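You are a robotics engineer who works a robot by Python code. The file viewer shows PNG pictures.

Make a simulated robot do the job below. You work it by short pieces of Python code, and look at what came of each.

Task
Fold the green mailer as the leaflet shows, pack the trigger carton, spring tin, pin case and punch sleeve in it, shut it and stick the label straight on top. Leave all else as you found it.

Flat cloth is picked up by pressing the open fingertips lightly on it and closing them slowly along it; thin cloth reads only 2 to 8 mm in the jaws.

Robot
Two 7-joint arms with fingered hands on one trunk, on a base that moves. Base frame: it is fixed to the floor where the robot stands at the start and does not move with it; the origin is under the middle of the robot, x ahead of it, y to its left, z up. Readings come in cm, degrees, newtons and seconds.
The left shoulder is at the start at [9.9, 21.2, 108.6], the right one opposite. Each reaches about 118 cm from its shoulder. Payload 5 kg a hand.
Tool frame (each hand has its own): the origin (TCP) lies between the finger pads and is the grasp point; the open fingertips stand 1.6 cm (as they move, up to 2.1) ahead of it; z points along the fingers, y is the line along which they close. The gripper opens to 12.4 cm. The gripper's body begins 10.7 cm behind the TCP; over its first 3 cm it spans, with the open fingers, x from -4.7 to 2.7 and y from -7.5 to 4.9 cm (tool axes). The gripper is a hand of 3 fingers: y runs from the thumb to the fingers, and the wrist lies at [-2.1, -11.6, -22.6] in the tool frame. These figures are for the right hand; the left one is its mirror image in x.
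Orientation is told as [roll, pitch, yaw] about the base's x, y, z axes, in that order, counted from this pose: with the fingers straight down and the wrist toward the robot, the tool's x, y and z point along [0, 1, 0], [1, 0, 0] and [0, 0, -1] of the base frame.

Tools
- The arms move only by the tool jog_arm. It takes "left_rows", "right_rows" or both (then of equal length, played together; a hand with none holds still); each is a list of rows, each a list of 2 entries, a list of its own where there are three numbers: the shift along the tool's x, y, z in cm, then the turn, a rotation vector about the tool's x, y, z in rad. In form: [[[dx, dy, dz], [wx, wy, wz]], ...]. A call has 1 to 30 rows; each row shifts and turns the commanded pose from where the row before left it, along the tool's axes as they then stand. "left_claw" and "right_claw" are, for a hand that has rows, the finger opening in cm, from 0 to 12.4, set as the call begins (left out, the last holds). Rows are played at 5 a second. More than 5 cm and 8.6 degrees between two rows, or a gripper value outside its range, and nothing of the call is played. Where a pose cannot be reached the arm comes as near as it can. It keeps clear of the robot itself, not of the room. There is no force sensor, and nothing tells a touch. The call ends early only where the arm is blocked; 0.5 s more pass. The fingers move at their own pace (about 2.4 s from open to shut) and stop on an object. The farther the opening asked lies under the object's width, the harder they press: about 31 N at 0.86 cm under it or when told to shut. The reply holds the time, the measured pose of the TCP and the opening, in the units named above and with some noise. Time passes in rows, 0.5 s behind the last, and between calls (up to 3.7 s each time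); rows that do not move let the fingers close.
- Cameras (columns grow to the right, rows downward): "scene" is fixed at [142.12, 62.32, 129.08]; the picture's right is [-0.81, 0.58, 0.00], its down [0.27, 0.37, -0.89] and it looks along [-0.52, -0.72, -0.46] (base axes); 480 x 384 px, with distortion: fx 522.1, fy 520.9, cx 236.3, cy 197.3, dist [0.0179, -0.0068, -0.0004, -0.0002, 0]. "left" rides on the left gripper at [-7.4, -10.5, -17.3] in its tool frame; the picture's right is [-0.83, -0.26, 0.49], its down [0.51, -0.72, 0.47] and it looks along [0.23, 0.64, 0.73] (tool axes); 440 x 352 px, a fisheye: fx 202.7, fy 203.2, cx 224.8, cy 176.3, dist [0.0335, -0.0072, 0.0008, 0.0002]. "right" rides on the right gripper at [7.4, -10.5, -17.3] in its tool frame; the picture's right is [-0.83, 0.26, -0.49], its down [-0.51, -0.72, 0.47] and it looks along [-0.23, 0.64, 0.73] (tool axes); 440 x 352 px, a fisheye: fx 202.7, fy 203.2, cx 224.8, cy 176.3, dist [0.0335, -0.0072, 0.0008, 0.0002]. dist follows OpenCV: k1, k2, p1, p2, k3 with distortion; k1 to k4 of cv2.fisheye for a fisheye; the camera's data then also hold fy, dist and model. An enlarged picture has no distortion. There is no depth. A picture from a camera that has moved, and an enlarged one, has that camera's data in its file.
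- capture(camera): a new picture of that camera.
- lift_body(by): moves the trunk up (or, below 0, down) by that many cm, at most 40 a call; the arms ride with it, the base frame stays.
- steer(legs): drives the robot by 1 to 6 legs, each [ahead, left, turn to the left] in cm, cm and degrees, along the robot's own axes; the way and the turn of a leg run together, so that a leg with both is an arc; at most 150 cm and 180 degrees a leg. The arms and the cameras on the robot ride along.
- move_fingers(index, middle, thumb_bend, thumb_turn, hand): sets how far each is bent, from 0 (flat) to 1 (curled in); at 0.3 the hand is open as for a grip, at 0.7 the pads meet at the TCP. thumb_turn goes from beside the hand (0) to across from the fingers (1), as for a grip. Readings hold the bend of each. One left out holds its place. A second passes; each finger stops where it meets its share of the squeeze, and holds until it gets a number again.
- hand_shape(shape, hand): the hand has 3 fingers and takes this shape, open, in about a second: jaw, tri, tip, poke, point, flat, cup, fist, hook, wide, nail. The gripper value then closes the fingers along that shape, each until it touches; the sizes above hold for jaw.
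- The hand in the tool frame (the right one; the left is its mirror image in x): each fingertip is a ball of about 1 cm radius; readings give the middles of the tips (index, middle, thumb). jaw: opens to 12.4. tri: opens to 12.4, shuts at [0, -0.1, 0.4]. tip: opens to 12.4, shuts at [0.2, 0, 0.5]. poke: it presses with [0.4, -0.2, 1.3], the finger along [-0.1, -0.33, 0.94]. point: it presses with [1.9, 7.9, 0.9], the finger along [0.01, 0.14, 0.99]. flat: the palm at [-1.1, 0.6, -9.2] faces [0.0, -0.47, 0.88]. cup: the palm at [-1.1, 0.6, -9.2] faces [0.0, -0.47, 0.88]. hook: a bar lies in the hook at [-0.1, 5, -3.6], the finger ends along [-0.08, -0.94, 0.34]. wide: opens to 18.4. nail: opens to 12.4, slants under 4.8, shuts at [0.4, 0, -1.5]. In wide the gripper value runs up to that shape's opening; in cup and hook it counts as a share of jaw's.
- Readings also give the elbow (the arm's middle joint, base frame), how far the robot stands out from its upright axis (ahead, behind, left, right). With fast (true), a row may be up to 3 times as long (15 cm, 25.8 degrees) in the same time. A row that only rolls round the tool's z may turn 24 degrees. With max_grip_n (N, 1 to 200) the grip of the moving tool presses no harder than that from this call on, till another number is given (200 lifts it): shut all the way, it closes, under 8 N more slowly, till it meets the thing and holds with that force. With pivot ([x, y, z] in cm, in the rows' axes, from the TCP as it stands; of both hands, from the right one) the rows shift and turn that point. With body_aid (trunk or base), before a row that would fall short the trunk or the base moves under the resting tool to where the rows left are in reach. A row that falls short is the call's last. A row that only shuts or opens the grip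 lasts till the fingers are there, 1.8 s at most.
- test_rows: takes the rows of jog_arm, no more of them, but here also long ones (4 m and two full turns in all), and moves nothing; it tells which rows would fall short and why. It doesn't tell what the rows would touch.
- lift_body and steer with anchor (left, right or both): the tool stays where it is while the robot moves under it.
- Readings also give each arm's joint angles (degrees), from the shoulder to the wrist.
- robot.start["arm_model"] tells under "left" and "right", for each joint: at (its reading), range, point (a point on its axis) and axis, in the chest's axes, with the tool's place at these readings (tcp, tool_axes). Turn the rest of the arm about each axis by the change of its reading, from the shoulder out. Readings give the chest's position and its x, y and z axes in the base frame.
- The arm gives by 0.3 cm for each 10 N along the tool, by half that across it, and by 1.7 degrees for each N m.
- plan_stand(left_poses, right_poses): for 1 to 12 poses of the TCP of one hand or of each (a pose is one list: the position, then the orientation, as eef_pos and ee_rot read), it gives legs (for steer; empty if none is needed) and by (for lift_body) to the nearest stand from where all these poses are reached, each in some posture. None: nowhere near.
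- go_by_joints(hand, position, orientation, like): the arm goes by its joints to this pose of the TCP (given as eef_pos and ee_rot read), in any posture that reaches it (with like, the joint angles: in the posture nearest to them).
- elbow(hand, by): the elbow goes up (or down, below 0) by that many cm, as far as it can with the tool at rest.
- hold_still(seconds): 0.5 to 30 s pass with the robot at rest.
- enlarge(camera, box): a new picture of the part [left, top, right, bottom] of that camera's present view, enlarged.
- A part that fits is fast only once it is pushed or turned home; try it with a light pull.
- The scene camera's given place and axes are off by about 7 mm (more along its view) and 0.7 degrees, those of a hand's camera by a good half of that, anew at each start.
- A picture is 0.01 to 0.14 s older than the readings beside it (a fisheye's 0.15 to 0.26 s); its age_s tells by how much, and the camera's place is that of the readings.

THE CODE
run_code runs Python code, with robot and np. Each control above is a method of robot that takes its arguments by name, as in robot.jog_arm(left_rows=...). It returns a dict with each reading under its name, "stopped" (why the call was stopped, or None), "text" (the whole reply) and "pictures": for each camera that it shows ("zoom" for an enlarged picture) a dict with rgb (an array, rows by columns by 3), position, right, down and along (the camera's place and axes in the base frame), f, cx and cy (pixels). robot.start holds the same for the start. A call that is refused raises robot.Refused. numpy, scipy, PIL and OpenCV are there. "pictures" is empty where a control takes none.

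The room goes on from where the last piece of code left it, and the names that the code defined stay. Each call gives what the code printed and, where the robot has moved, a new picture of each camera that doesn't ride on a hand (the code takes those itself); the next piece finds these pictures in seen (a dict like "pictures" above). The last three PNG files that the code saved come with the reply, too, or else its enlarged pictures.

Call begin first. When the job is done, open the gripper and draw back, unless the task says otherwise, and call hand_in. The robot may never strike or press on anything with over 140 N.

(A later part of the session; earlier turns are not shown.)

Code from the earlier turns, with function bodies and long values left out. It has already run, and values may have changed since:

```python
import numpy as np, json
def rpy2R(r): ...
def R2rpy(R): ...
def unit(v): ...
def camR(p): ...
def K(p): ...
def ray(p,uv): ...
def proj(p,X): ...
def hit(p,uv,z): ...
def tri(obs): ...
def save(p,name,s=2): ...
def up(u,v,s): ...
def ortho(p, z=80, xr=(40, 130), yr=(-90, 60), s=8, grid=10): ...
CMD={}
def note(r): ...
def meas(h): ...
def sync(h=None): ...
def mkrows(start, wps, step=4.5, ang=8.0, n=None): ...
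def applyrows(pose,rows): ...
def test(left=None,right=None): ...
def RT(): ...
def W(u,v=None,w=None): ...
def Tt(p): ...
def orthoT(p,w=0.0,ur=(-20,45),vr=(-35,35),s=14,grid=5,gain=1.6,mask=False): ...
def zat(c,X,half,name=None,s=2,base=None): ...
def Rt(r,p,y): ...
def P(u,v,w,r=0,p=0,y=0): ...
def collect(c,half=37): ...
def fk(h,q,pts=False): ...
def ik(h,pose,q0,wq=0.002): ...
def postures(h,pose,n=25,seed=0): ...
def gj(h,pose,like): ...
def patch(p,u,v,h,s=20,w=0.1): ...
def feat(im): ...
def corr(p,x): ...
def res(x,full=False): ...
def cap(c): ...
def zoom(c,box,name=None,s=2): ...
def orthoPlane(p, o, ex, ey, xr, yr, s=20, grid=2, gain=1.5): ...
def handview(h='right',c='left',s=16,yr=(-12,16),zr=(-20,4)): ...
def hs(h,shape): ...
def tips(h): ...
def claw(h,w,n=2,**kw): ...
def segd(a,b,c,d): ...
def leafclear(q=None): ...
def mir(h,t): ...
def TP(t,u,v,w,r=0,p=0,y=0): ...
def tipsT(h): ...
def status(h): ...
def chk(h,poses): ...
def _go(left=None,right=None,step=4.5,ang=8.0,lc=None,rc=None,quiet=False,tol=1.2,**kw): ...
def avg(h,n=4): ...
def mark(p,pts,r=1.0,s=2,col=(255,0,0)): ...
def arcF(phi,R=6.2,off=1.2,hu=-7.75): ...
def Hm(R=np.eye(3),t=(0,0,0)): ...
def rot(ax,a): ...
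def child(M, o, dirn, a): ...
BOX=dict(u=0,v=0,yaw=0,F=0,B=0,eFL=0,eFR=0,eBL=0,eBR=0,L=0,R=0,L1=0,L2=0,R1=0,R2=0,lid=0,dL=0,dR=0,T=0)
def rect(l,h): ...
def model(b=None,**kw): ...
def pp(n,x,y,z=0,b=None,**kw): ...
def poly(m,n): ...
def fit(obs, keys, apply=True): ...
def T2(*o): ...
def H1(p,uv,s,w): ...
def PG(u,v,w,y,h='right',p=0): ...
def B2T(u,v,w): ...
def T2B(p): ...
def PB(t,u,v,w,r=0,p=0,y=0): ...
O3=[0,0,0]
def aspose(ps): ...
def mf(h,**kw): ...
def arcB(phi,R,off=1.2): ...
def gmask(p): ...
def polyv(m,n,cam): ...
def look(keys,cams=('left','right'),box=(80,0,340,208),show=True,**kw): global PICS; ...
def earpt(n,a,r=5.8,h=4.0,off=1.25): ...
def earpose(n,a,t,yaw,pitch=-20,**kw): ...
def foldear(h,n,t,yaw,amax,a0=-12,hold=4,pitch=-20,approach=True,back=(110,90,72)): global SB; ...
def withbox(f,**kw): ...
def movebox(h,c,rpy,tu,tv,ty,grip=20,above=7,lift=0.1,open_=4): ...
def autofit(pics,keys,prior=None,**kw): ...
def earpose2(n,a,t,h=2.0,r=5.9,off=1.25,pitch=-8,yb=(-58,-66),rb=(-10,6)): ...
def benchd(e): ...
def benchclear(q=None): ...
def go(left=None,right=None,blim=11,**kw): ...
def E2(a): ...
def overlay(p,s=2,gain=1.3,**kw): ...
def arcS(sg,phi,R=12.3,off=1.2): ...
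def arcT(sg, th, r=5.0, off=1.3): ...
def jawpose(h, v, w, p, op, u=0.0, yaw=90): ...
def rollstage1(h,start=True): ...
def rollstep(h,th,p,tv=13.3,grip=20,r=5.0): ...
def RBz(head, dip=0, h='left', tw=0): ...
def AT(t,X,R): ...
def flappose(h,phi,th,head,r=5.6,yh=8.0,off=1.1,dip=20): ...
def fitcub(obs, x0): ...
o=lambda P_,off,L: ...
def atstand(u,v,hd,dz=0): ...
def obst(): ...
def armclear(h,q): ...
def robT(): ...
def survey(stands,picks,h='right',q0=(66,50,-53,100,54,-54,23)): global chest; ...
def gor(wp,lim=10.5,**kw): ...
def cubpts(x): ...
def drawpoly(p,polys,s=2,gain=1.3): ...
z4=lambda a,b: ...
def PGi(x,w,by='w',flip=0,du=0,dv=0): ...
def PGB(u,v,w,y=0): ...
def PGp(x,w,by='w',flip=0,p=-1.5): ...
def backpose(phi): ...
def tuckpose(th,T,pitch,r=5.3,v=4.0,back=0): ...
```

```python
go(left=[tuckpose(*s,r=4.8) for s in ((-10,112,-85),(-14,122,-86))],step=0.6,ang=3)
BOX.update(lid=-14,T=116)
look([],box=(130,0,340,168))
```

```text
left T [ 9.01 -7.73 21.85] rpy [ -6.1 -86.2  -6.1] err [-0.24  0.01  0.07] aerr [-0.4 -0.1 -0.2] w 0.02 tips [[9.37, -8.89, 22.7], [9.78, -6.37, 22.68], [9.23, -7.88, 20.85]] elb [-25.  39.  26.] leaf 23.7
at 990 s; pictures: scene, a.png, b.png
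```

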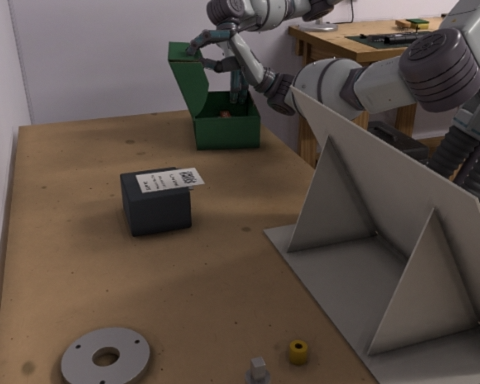

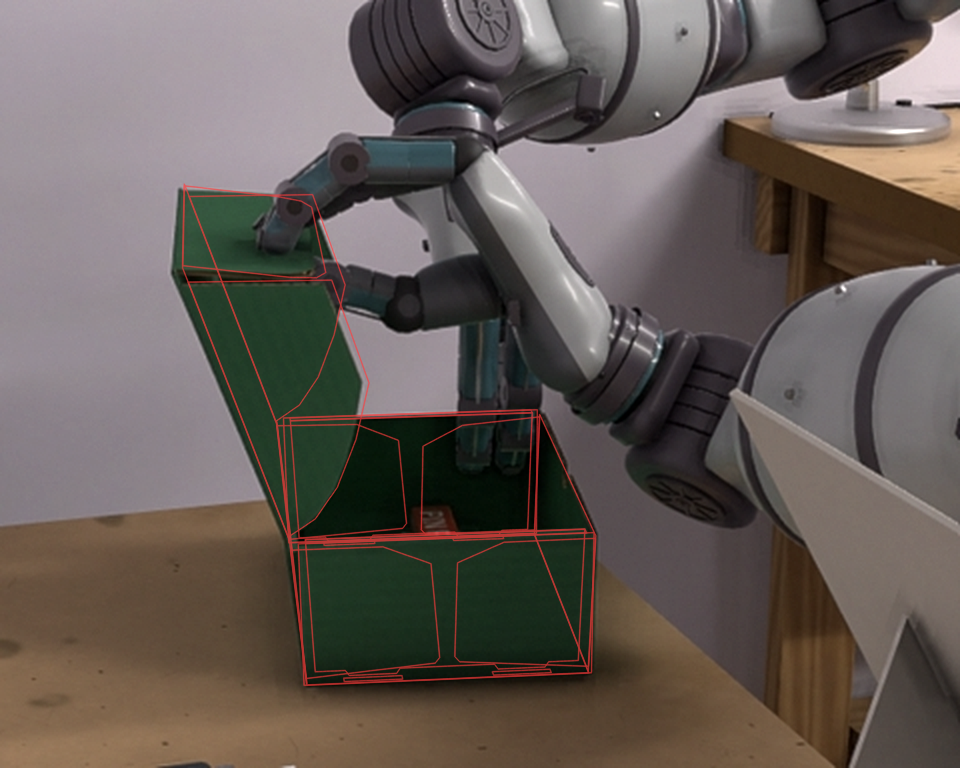

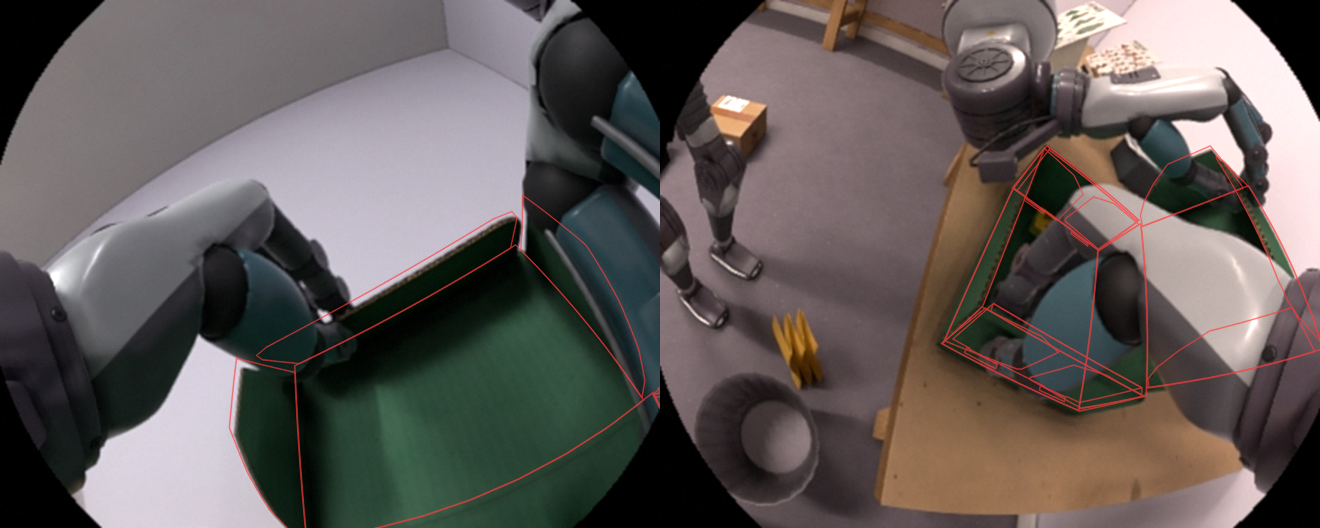

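```python
note(robot.hold_still(seconds=3.0))
go(left=[tuckpose(*s,r=4.8) for s in ((-9,112,-85),(-3,101,-83),(3,90,-80))],step=1.0,ang=4,quiet=True)
claw('left',5.0,5,max_grip_n=200)
go(left=[tuckpose(3,88,-78,r=4.8,back=6)],step=2)
go(left=[PB(O3,-8,9,28,0,-60,-10)],step=3)
BOX.update(lid=2,T=78)
look(['lid','T'],box=(130,0,340,168),prior={'lid':6,'T':10})
```

```text
left T [-0.79 -5.49 25.09] rpy [ -0.  -78.1 -12.1] err [ 0.12  0.08 -0.17] aerr [-0.  -0.1 -0.1] w 4.88 tips [[0.17, -6.57, 28.37], [0.82, -4.17, 28.43], [-1.23, -5.33, 21.58]] elb [-27.  45.  27.] leaf 26.8
left T [-5.46  0.6  27.91] rpy [ -0.2 -59.9 -21.8] err [-0.1   0.01 -0.09] aerr [-0.1  0.1  0. ] w 4.89 tips [[-3.79, -0.98, 30.66], [-2.73, 1.26, 30.68], [-6.86, 1.14, 24.6]] elb [-31.  56.  36.] leaf 32.7
{'lid': 0.1, 'T': 90.1} inl 0.37
at 1000 s; pictures: scene, a.png, b.png
```

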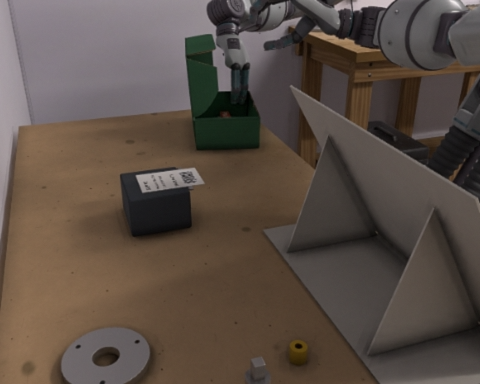

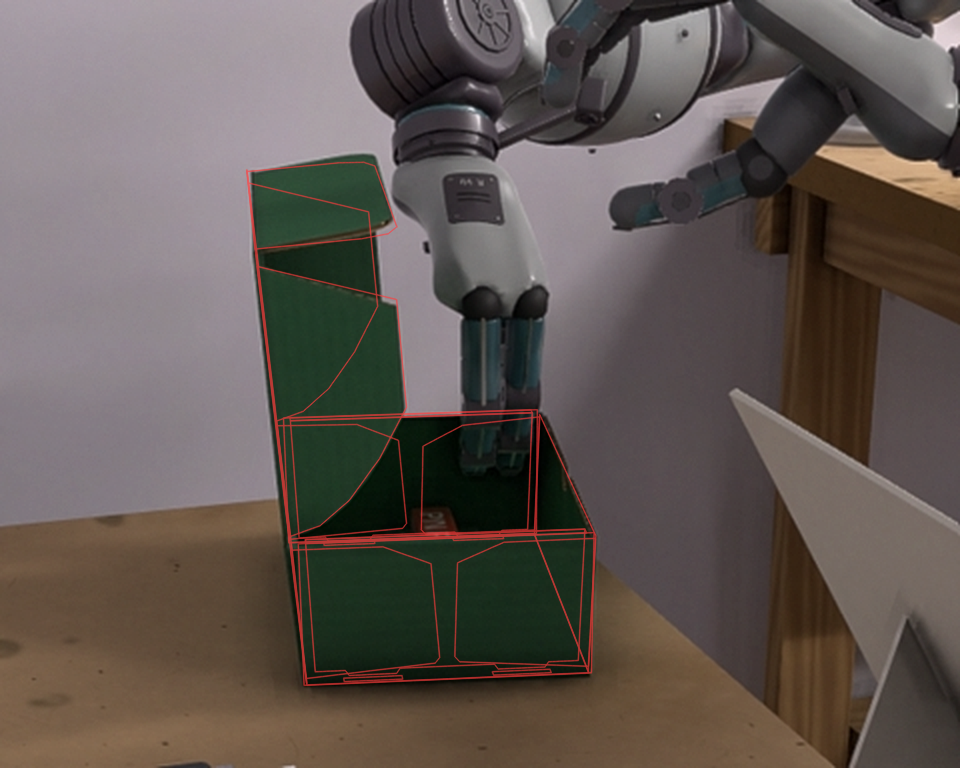

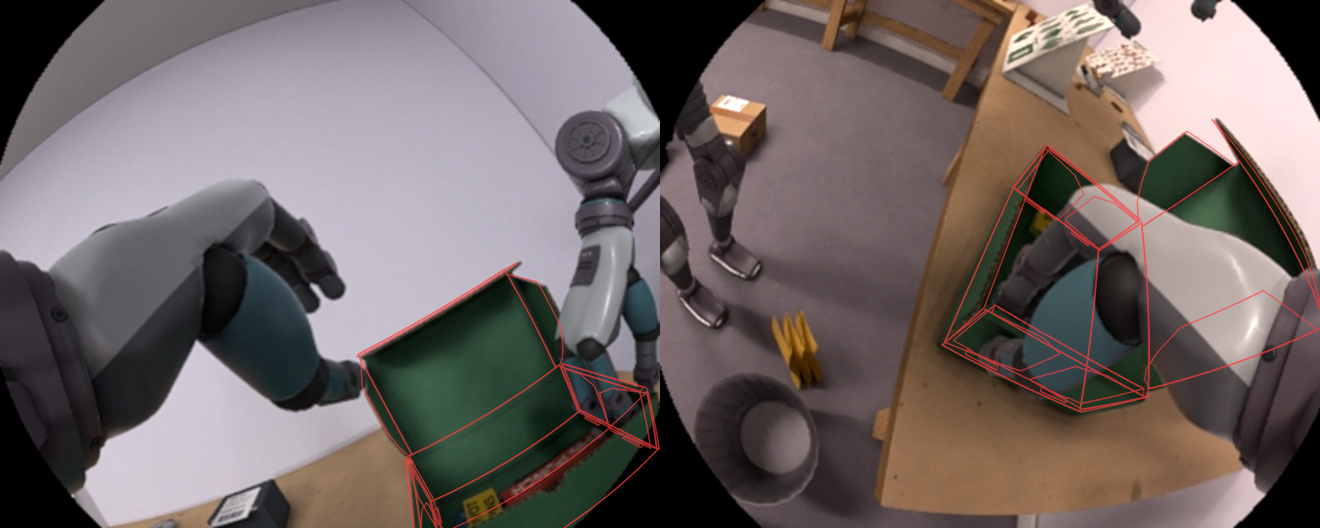

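```python
claw('right',3.0,4,max_grip_n=200)
go(right=[PB(O3,-5.6,-11.5,13,0,0,90),PB(O3,-9,-11,21,0,0,50),PB(O3,-13,-10,27,0,0,15)],step=3,quiet=True)
go(left=[PB(O3,-14,13,18,0,-50,-25)],step=3,quiet=True)
hs('right','flat'); hs('left','poke'); tips('right'); tips('left')
BOX.update(T=86)
look(['u','v','yaw','lid','B'],box=(130,0,340,168),prior={'lid':6,'B':3})
print(BOX)
```

```text
right flat 0.0 [0.0, 0.0, 0.7, 0.0] [[1.69, 12.0, -3.02], [-1.47, 13.09, -2.42], [5.29, 6.93, -5.79]]
left poke 0.0 [0.66, 0.92, 1.0, 0.94] [[-0.28, 0.88, 0.64], [1.28, -0.36, -5.47], [-1.45, -0.05, -4.52]]
{'u': 0.59, 'v': -10.0, 'yaw': -12.3, 'lid': 3.1, 'B': 84.1} inl 0.63
{'u': 0.591753880617153, 'v': -9.99782848737891, 'yaw': -12.348074447623214, 'F': 88, 'B': 84.09852023288965, 'eFL': 97, 'eFR': 96, 'eBL': 91, 'eBR': 92, 'L': 90, 'R': 90, 'L1': 90, 'L2': 90, 'R1': 90, 'R2': 90, 'lid': 3.0647876580998945, 'dL': 88, 'dR': 91, 'T': 86}
at 1009 s; pictures: scene, a.png, b.png
```

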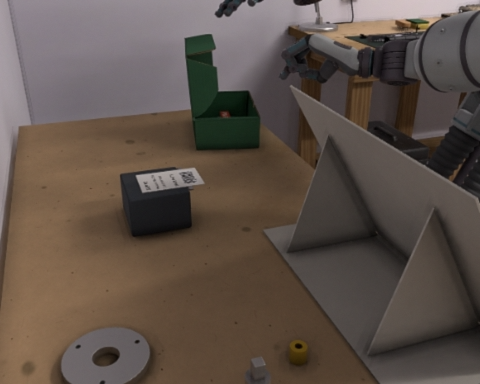

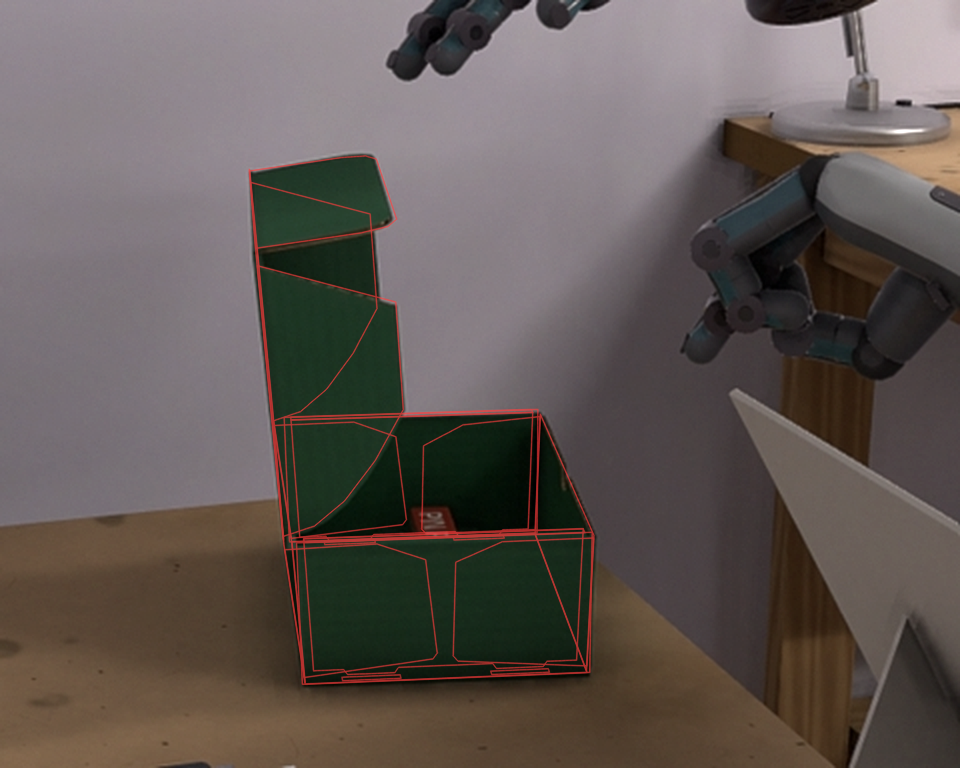

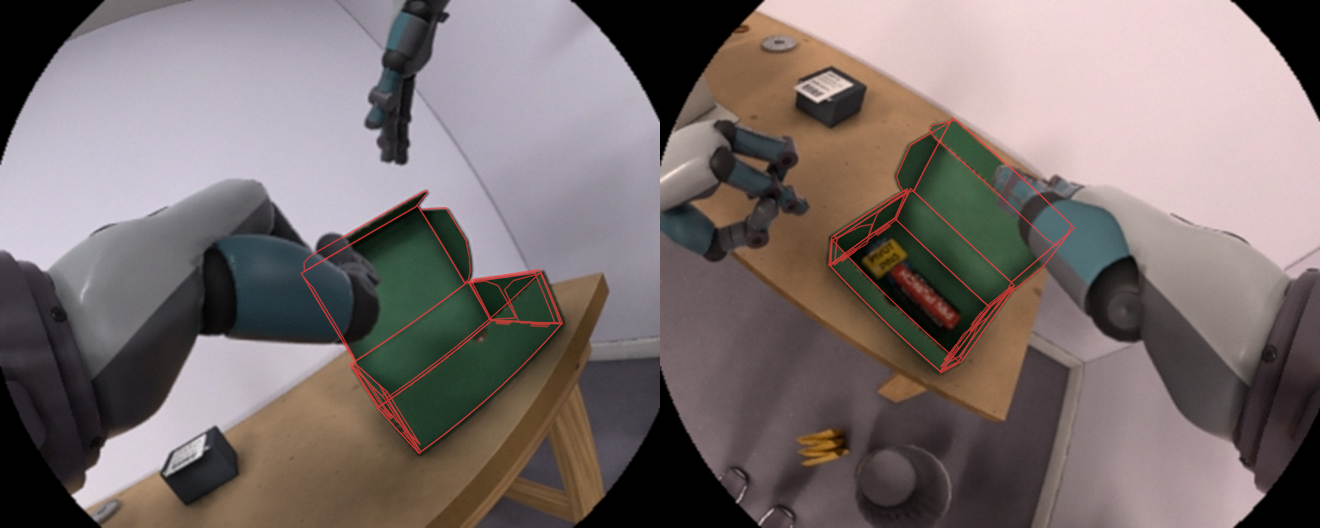

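```python
CF=np.array([0,9.91,-2.82])
def presspose(al,B=90,up_=0,v=-4.5,pitch=0,yaw=8,du=0):
    X=pp('lid',15.25,v,-0.1,B=B,lid=180-al-B); b=T2B(X)+[du,0,up_]
    return PB(CF,*b,0,pitch,yaw)
chk('right',[presspose(93,84,3),presspose(60),presspose(30),presspose(0)])
go(right=[presspose(93,84,5),presspose(93,84,1.2)],step=2.5)
save(overlay(zoom('scene',(130,0,340,168))),'c',1)
go(right=[presspose(a,b) for a,b in ((91,84.5),(85,85),(78,86),(70,87.5),(60,89))],step=1.0)
BOX.update(B=89,lid=31)
look(['u','lid','B'],box=(130,0,340,168),prior={'lid':6,'B':3})
```

```text
right e 0.0 [ 77.  35. -56. 114.  38. -92.  55.] margin 23.0 elb [-38. -50.  31.] 
right e 0.0 [ 70.  39. -59. 126.  32. -94.  62.] margin 18.0 elb [-42. -52.  28.] 
right e 0.0 [ 63.  41. -63. 131.  25. -93.  67.] margin 13.0 elb [-46. -52.  25.] 
right e 0.0 [ 57.  42. -67. 129.  17. -87.  69.] margin 15.0 elb [-49. -52.  22.] 
right T [ -0.79 -15.75  21.78] rpy [-0.2  0.2 -4.3] err [ 0.2  -0.08  0.09] aerr [-0.2  0.2  0. ] w 0.0 tips [[11.31, -14.96, 24.75], [12.16, -18.2, 24.16], [6.52, -11.1, 27.63]] elb [-38. -50.  30.] 
right T [ -9.59 -13.78  18.66] rpy [-0.  -0.2 -4.4] err [ 0.32 -0.07  0.09] aerr [-0.  -0.2 -0.1] w 11.9 tips [[2.32, -13.06, 21.73], [3.34, -16.26, 21.13], [-2.31, -9.16, 24.57]] elb [-42. -52.  27.] 
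{'u': 0.42, 'lid': 28.4, 'B': 88.8} inl 0.59
at 1014 s; pictures: scene, c.png, a.png, b.png
```

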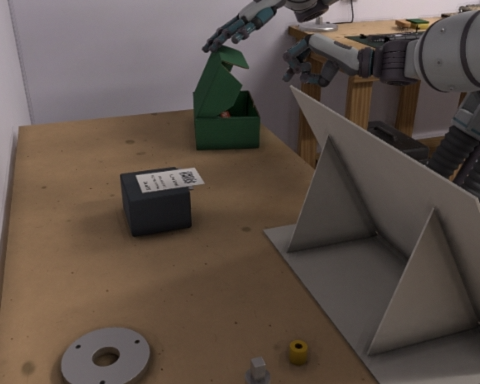

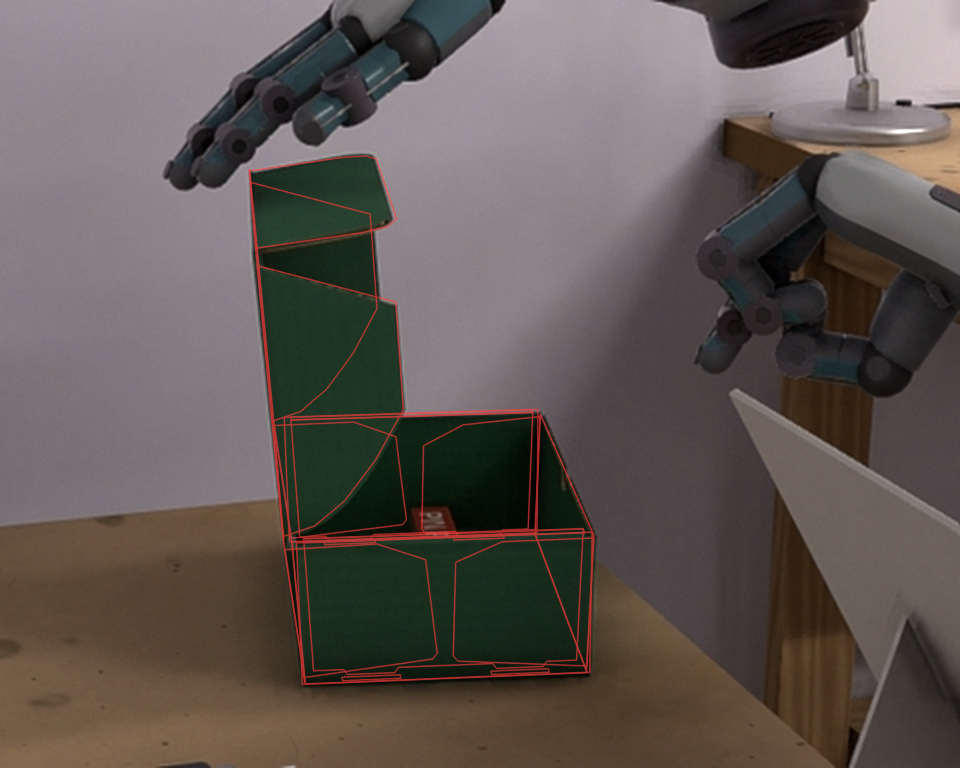

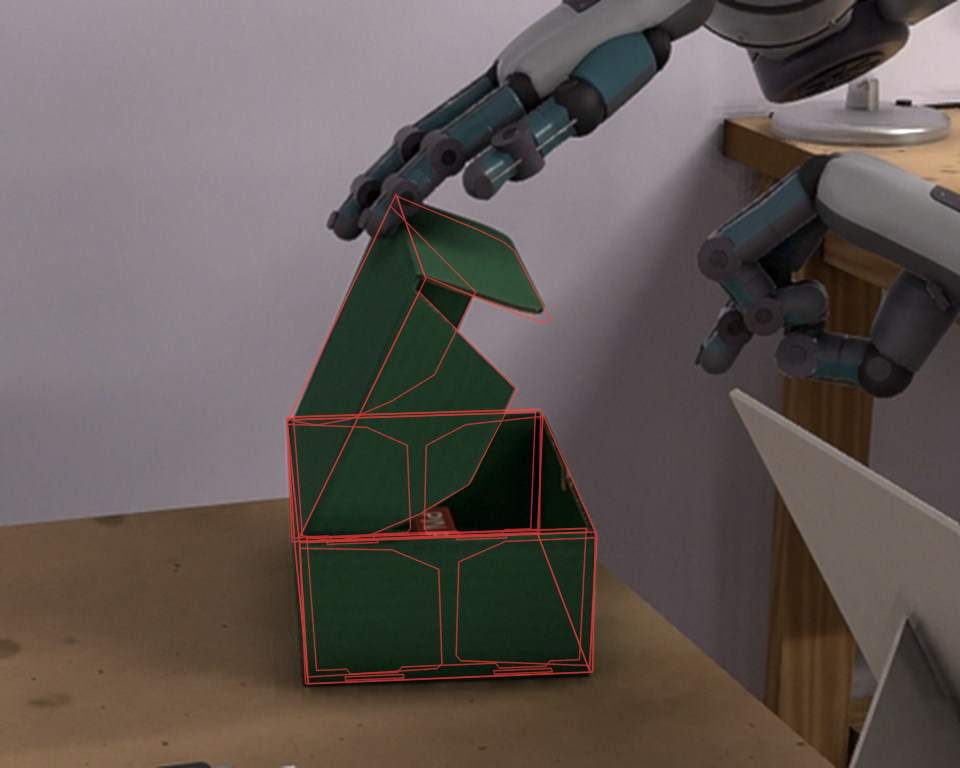

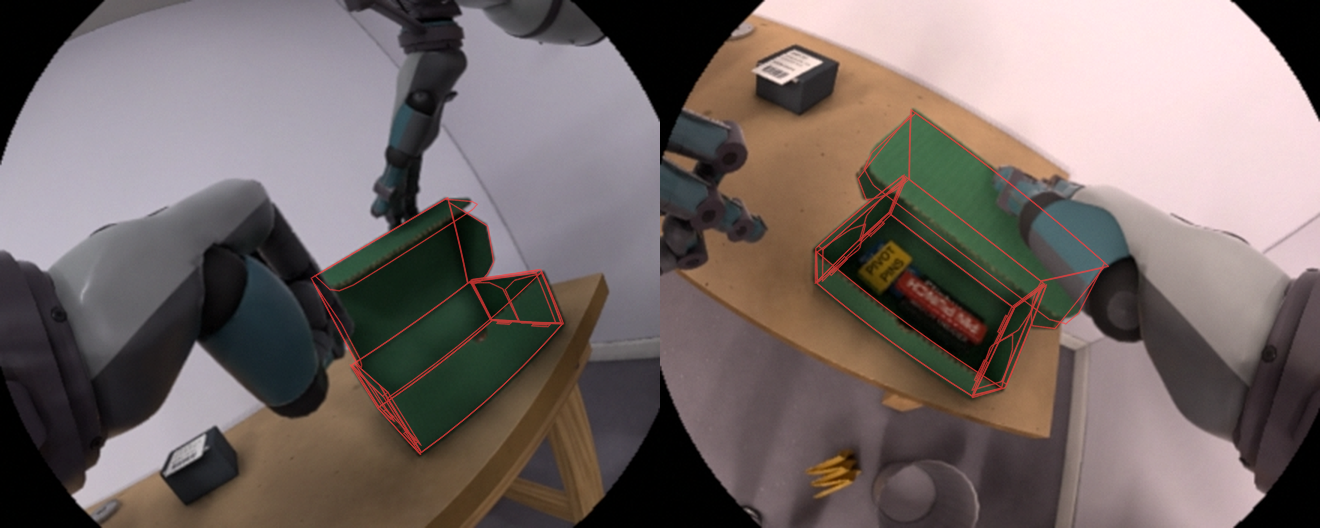

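```python
BOX.update(u=0.55)
go(right=[presspose(a,b,up_=-0.35) for a,b in ((54,89.5),(48,90),(42,90))],step=0.8)
BOX.update(B=90,lid=48)
look(['u','lid','B'],box=(170,30,300,160),prior={'lid':6,'B':3},show=False)
save(overlay(PICS[0]),'a',1)
zl=zat('left',W(*B2T(2,-11,8)),45,base=PICS[1]); zr=zat('right',W(*B2T(2,11,8)),45,base=PICS[2])
save(np.hstack([drawpoly(zl,[],1.5,1.8),drawpoly(zr,[],1.5,1.8)]),'b',1)
save(np.hstack([overlay(p,1.5) for p in PICS[1:]]),'c',1); tips('left')
```

```text
right T [-13.39 -12.84  15.41] rpy [ 0.   0.1 -4.5] err [0.34 0.05 0.17] aerr [ 0.   0.1 -0.2] w 0.01 tips [[-1.4, -12.16, 18.35], [-0.45, -15.34, 17.81], [-6.09, -8.21, 21.3]] elb [-44. -52.  26.] 
{'u': 0.45, 'lid': 46.4, 'B': 90.9} inl 0.57
left poke 0.0 [0.71, 0.93, 1.0, 1.0] [[-0.51, 0.11, 0.42], [1.28, -0.39, -5.59], [-0.8, -0.44, -5.01]]
at 1016 s; pictures: scene, a.png, b.png, c.png
```

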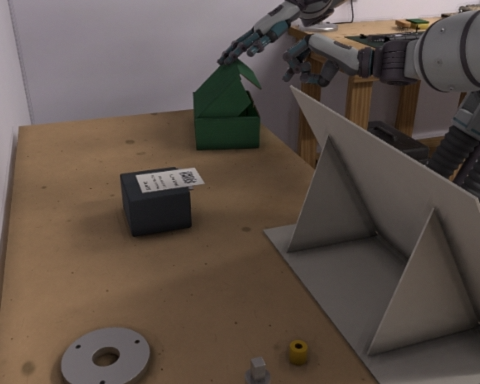

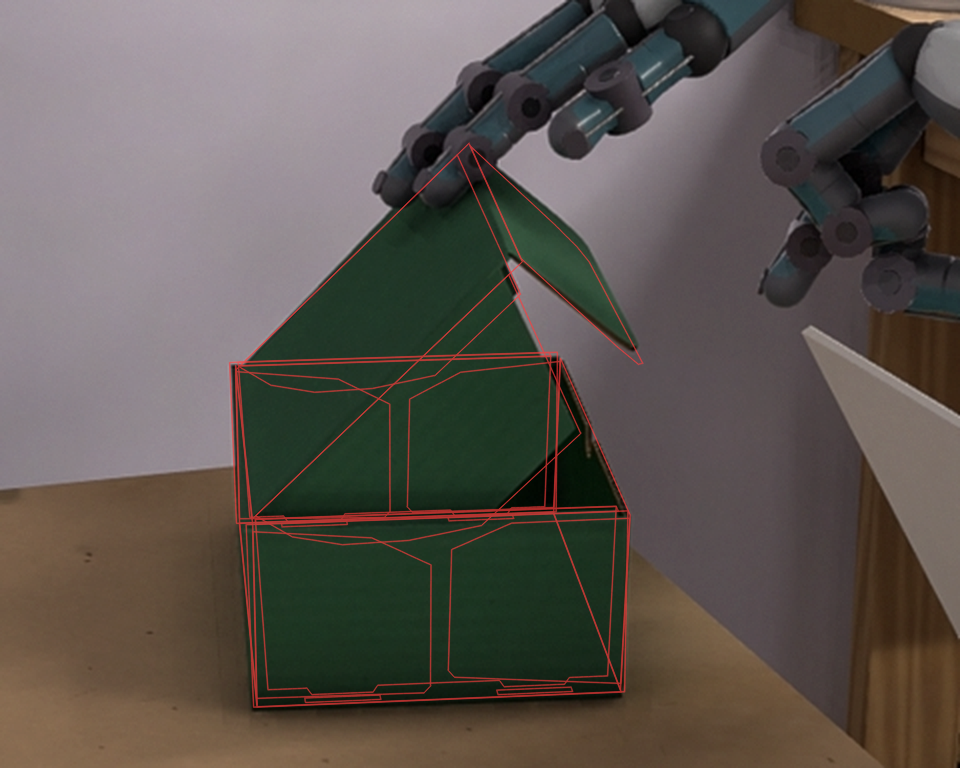

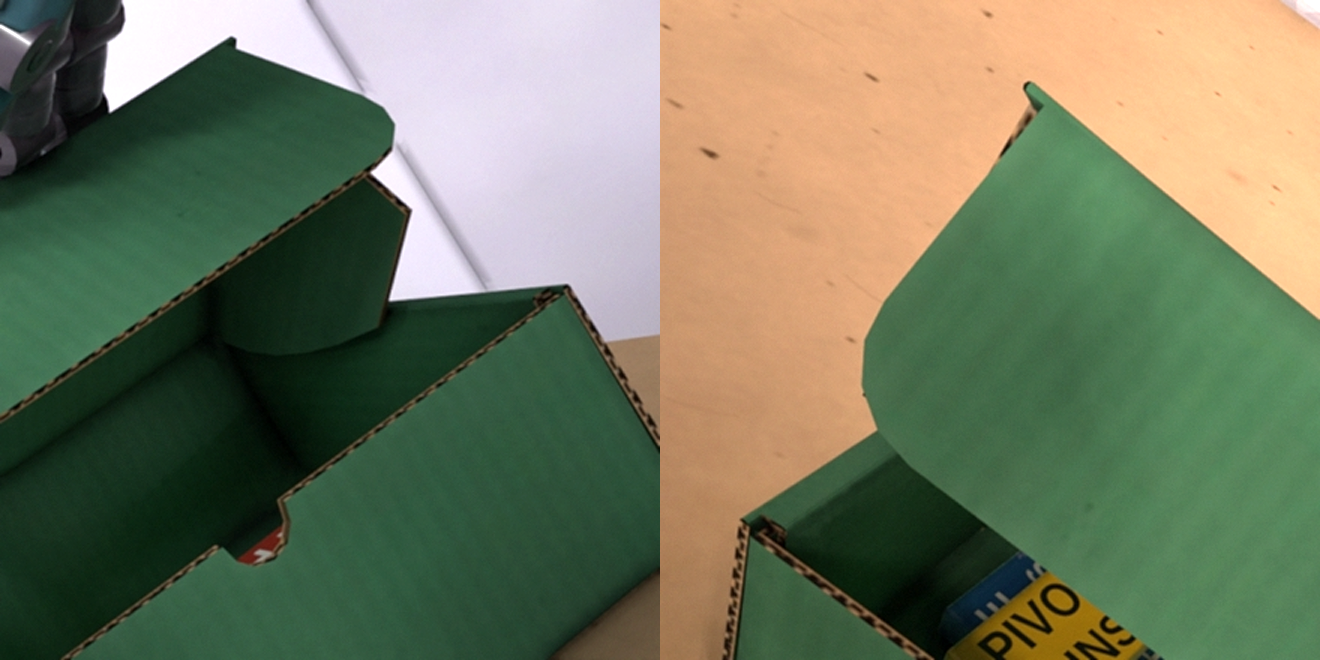

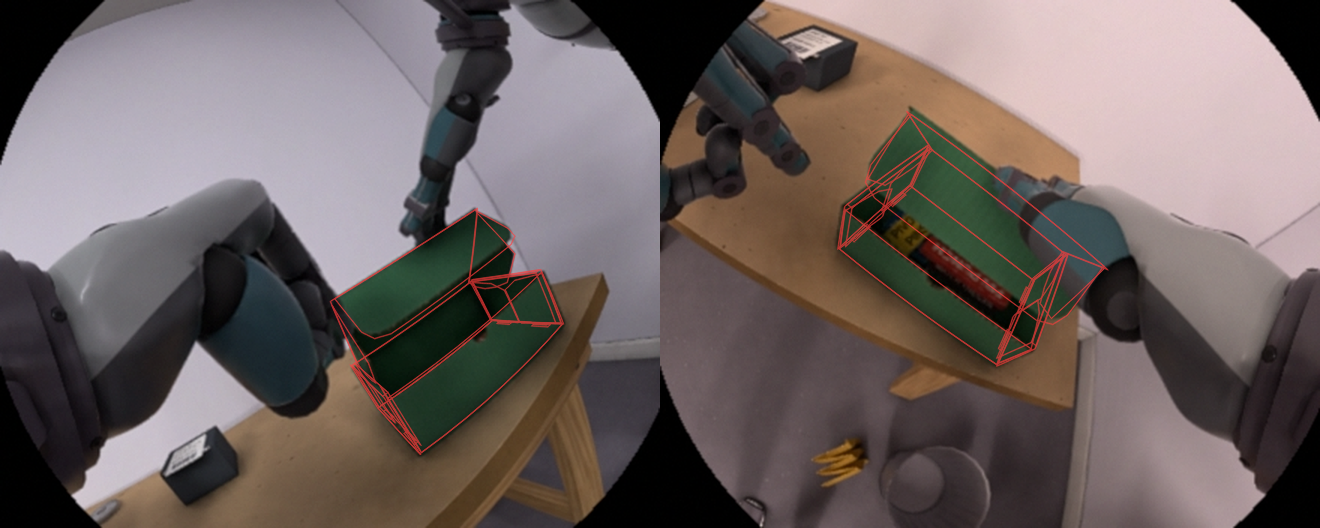

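```python
BOX.update(u=0.5,B=90.5,lid=45.2)
Ml=np.linalg.inv(model()['lid'][0])
for t in tipsT('right'): print((Ml@np.r_[t,1])[:3].round(2))
MXr=np.array([-1.47,13.09,-2.42])
def press2(al,x=12.3,z=-1.15,v=-5.3,pitch=0,yaw=8,B=90.5):
    X=pp('lid',x,v,z,B=B,lid=180-al-B); return TP(MXr,*X,0,pitch,yaw+BOX['yaw'])
PK=np.array([-0.51,0.11,0.42])
def push2(al,T,r,v=6.0,off=1.1,B=90.5,pitch=-58,yaw=-18):
    X=pp('T',r,v,-off,B=B,lid=180-al-B,T=T); return TP(PK,*X,0,pitch,yaw+BOX['yaw'])
print(T2B(Tt(press2(44.3)[0])),T2B(Tt(CMD['right'][0])))
chk('left',[push2(35,86,5.4,off=4),push2(34,108,5.4),push2(20,100,3)])
```

```text
[13.63 -2.52 -0.98]
[12.1  -5.42 -1.71]
[19.57  0.33  0.7 ]
[-13.49  -5.67  15.12] [-13.28  -5.87  15.24]
left e 0.0 [ 66.  56. -94. 128. -59. -60. 110.] margin 16.0 elb [-34.  56.  31.] 31.3
left e 0.0 [ 66.  53. -93. 120. -61. -58. 114.] margin 24.0 elb [-33.  54.  29.] 28.5
left e 0.0 [ 65.  52. -94. 119. -62. -58. 115.] margin 25.0 elb [-33.  54.  29.] 28.6
at 1016 s; pictures: none, as the robot has not moved
```

```python
IXf=np.array([1.69,12.0,-3.02])
def press2(al,x=13.3,z=-1.0,v=-2.5,pitch=0,yaw=8,B=90.5,corr=(-0.3,0,-0.12)):
    M=model(B=B,lid=180-al-B)['lid'][0]; Mi=np.linalg.inv(M)
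    p,R=TP(IXf,*(M@[x,v,z,1])[:3],0,pitch,yaw+BOX['yaw'])
    zm=(Mi@np.r_[Tt(p+R@MXr),1])[2]
    p=p+RT()@(M[:3,2]*min(0,z-zm))+RT()@np.array(corr)
    return (p,R)
go(left=[push2(35,86,5.4,off=7),push2(35,86,5.4,off=3)],step=2.5,quiet=True)
go(right=[press2(40),press2(35)],step=0.6)
BOX.update(lid=54.5)
look(['u','lid','T'],box=(170,30,300,160),prior={'lid':3,'T':3})
```

```text
right T [-14.78 -12.67  13.49] rpy [ 0.1  0.  -4.4] err [ 0.23 -0.02  0.05] aerr [ 0.1 -0.  -0.1] w 11.89 tips [[-2.8, -11.98, 16.45], [-1.84, -15.15, 15.91], [-7.45, -8.13, 19.3]] elb [-46. -52.  25.] 
{'u': 0.47, 'lid': 55.6, 'T': 84.5} inl 0.49
at 1019 s; pictures: scene, a.png, b.png
```

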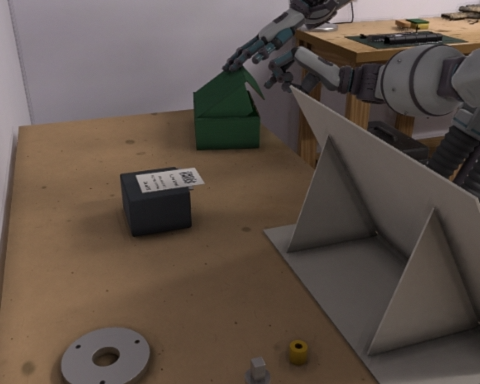

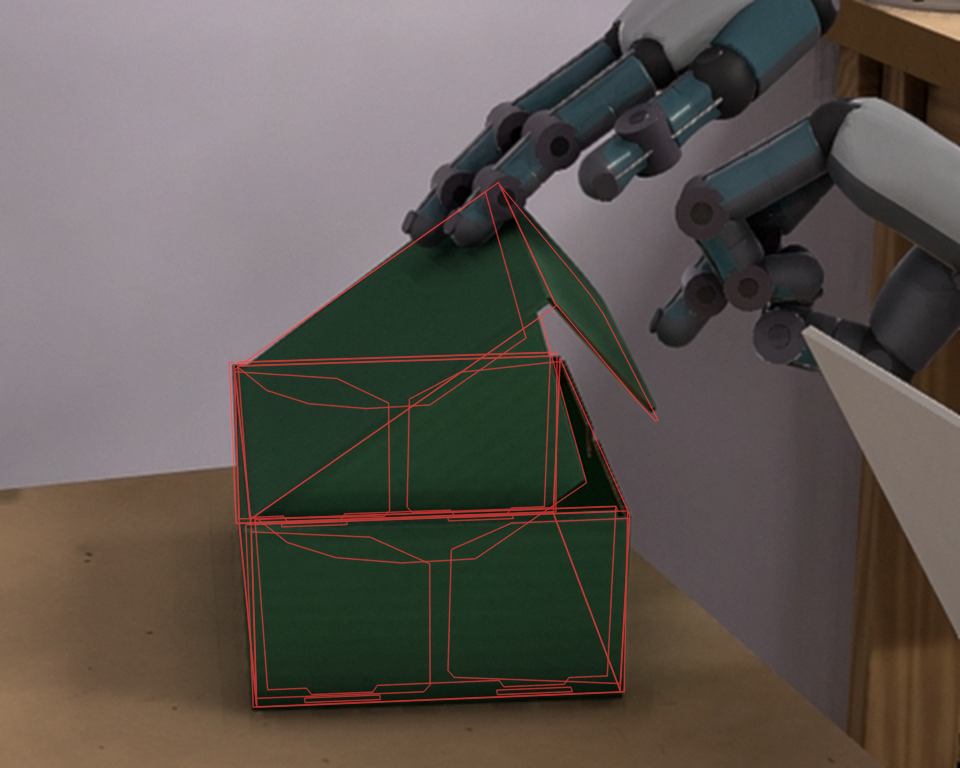

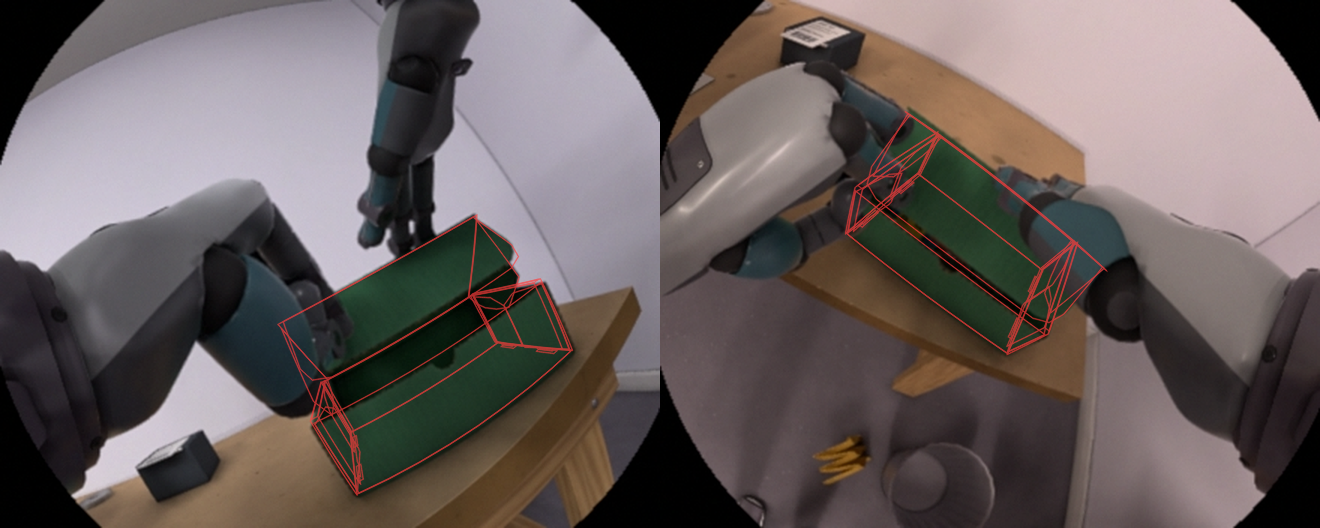

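```python
go(left=[push2(34,85,5.3,off=1.3),push2(34,97,5.3),push2(34,108,5.3)],step=0.6)
BOX.update(T=107)
look(['u','lid','T','B'],box=(170,30,300,160),prior={'lid':3,'T':5,'B':2})
```

```text
left T [-5.71 -1.79 11.81] rpy [ -0.6 -57.9 -29.9] err [-0.06  0.1  -0.19] aerr [-0.2  0.2 -0.1] w 0.0 tips [[-5.64, -2.36, 11.54], [-9.32, 1.83, 14.44], [-9.97, -0.2, 14.1]] elb [-33.  54.  30.] leaf 28.5
{'u': 0.65, 'lid': 58.4, 'T': 109.4, 'B': 89.4} inl 0.47
at 1021 s; pictures: scene, a.png, b.png
```

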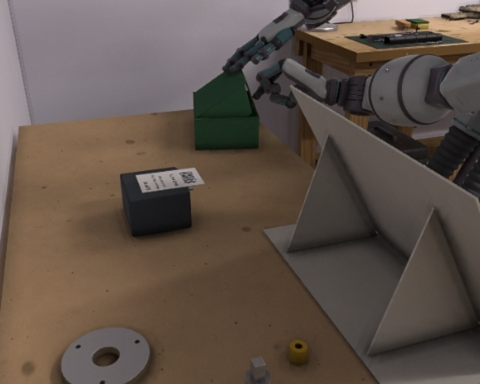

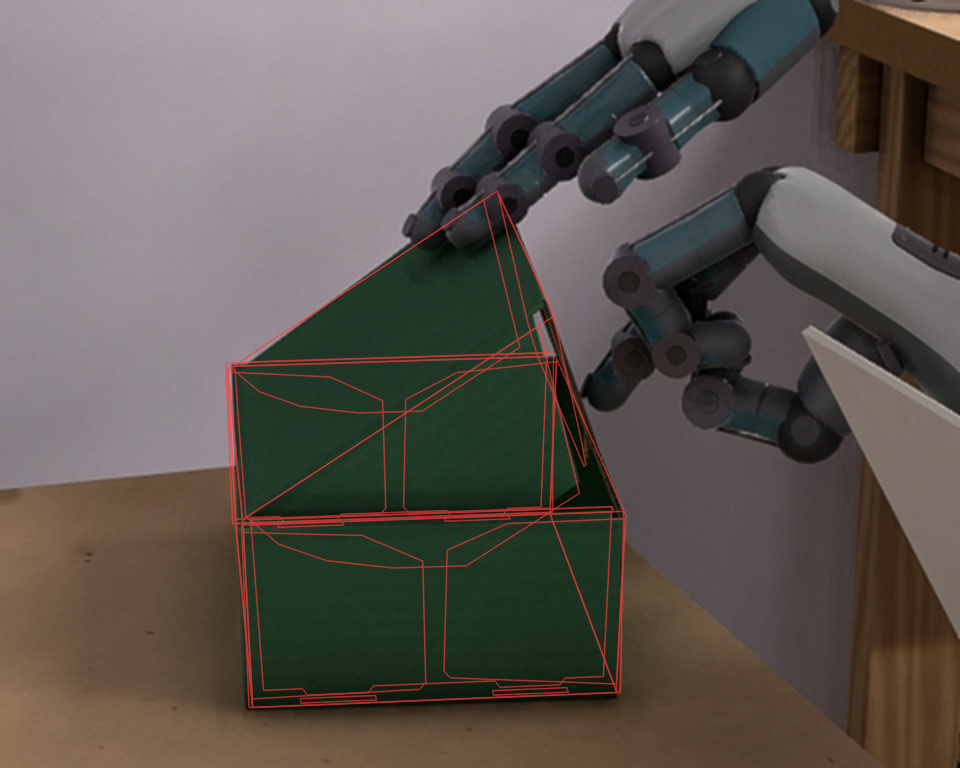

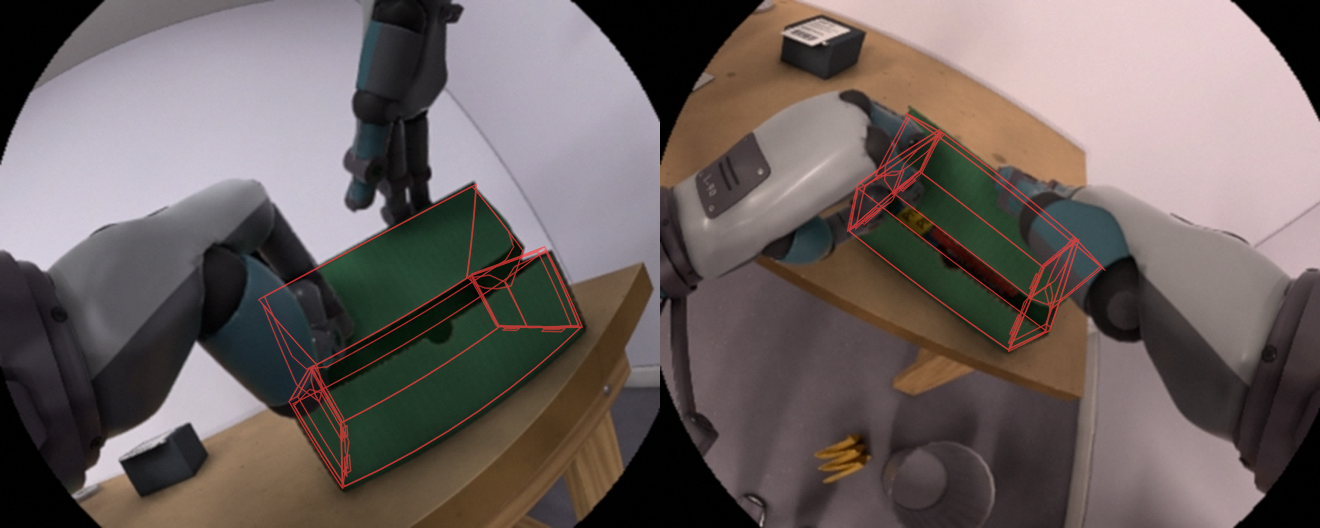

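```python
autofit(PICS,['u','v','yaw'],sc0=4)
go(right=[press2(30,B=89.5),press2(26,B=89.5),press2(22,B=89.5)],left=[push2(30,108,5.0,B=89.5),push2(26,106,4.3,B=89.5),push2(22,102,3.5,B=89.5)],step=0.5)
BOX.update(B=89.5,lid=68.5,T=102)
look(['u','yaw','lid'],box=(170,30,300,160),prior={'lid':3,'T':5,'B':2},show=False)
save(drawpoly(PICS[0],[],1,1.5),'a',1)
zl=zat('left',W(*B2T(-7.7,-3,8)),70,base=PICS[1]); zr=zat('right',W(*B2T(-7.7,-2,8)),70,base=PICS[2])
save(np.hstack([drawpoly(zl,[],1.5,1.8),drawpoly(zr,[],1.5,1.8)]),'b',1)
```

```text
{'u': 0.55, 'v': -9.93, 'yaw': -13.6} inl 0.52
left T [-5.95 -1.35 10.47] rpy [ -0.6 -57.9 -31. ] err [-0.03  0.22 -0.25] aerr [-0.2  0.3  0. ] w 0.0 tips [[-6.49, -1.82, 9.96], [-9.48, 2.34, 13.1], [-10.17, 0.32, 12.76]] elb [-33.  54.  30.] leaf 28.1
right T [-16.2  -12.03  11.07] rpy [ 0.1 -0.2 -5.3] err [ 0.27 -0.12  0.17] aerr [ 0.1 -0.2  0.2] w 0.0 tips [[-4.27, -11.6, 14.15], [-3.35, -14.77, 13.38], [-8.82, -7.61, 16.9]] elb [-47. -52.  24.] 
{'u': 0.67, 'yaw': -15.5, 'lid': 70.7} inl 0.42
at 1023 s; pictures: scene, a.png, b.png
```

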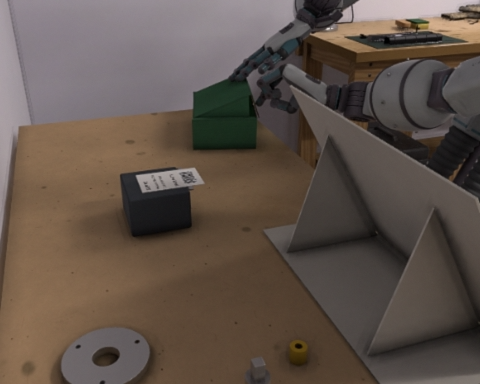

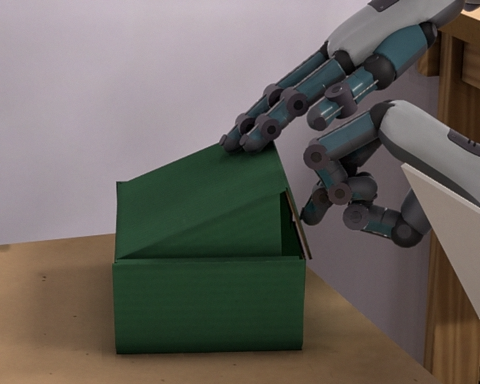

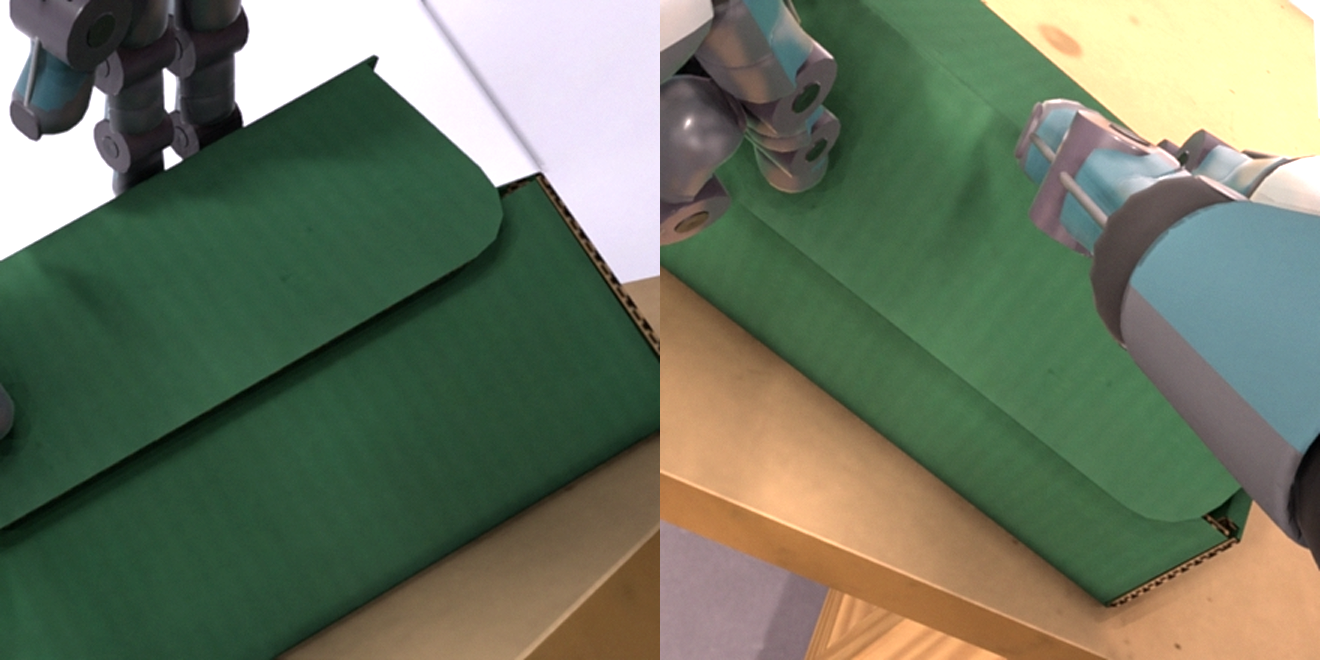

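```python
go(left=[push2(24,92,4.5,off=3.5,B=89.5)],step=1.0,quiet=True)
go(right=[press2(27,B=89.5),press2(33,B=89.5,v=-4.5)],left=[push2(27,88,5.2,off=3.5,B=89.5),push2(33,86,5.9,off=3.5,v=0.8,B=89.5)],step=0.8)
BOX.update(B=89.5,lid=57.5,T=86)
look(['u','v','yaw','lid','T','B','F'],box=(170,30,300,160),prior={'lid':3,'T':4,'B':2,'F':2})
```

```text
left T [-10.09  -5.41  13.76] rpy [ -0.4 -57.9 -33.2] err [ 0.01  0.08 -0.2 ] aerr [-0.1  0.2 -0.1] w 0.0 tips [[-9.97, -6.03, 13.64], [-13.49, -1.6, 16.4], [-14.26, -3.59, 16.05]] elb [-32.  53.  29.] leaf 30.2
right T [-15.47 -13.64  13.07] rpy [ 0.1  0.1 -7.4] err [ 0.17  0.01 -0.  ] aerr [0.1 0.1 0. ] w 0.0 tips [[-3.42, -13.59, 16.06], [-2.69, -16.83, 15.51], [-7.91, -9.49, 18.87]] elb [-46. -53.  25.] 
{'u': 0.84, 'v': -9.94, 'yaw': -14.8, 'lid': 58.7, 'T': 85.6, 'B': 91.5, 'F': 90.2} inl 0.54
at 1027 s; pictures: scene, a.png, b.png
```

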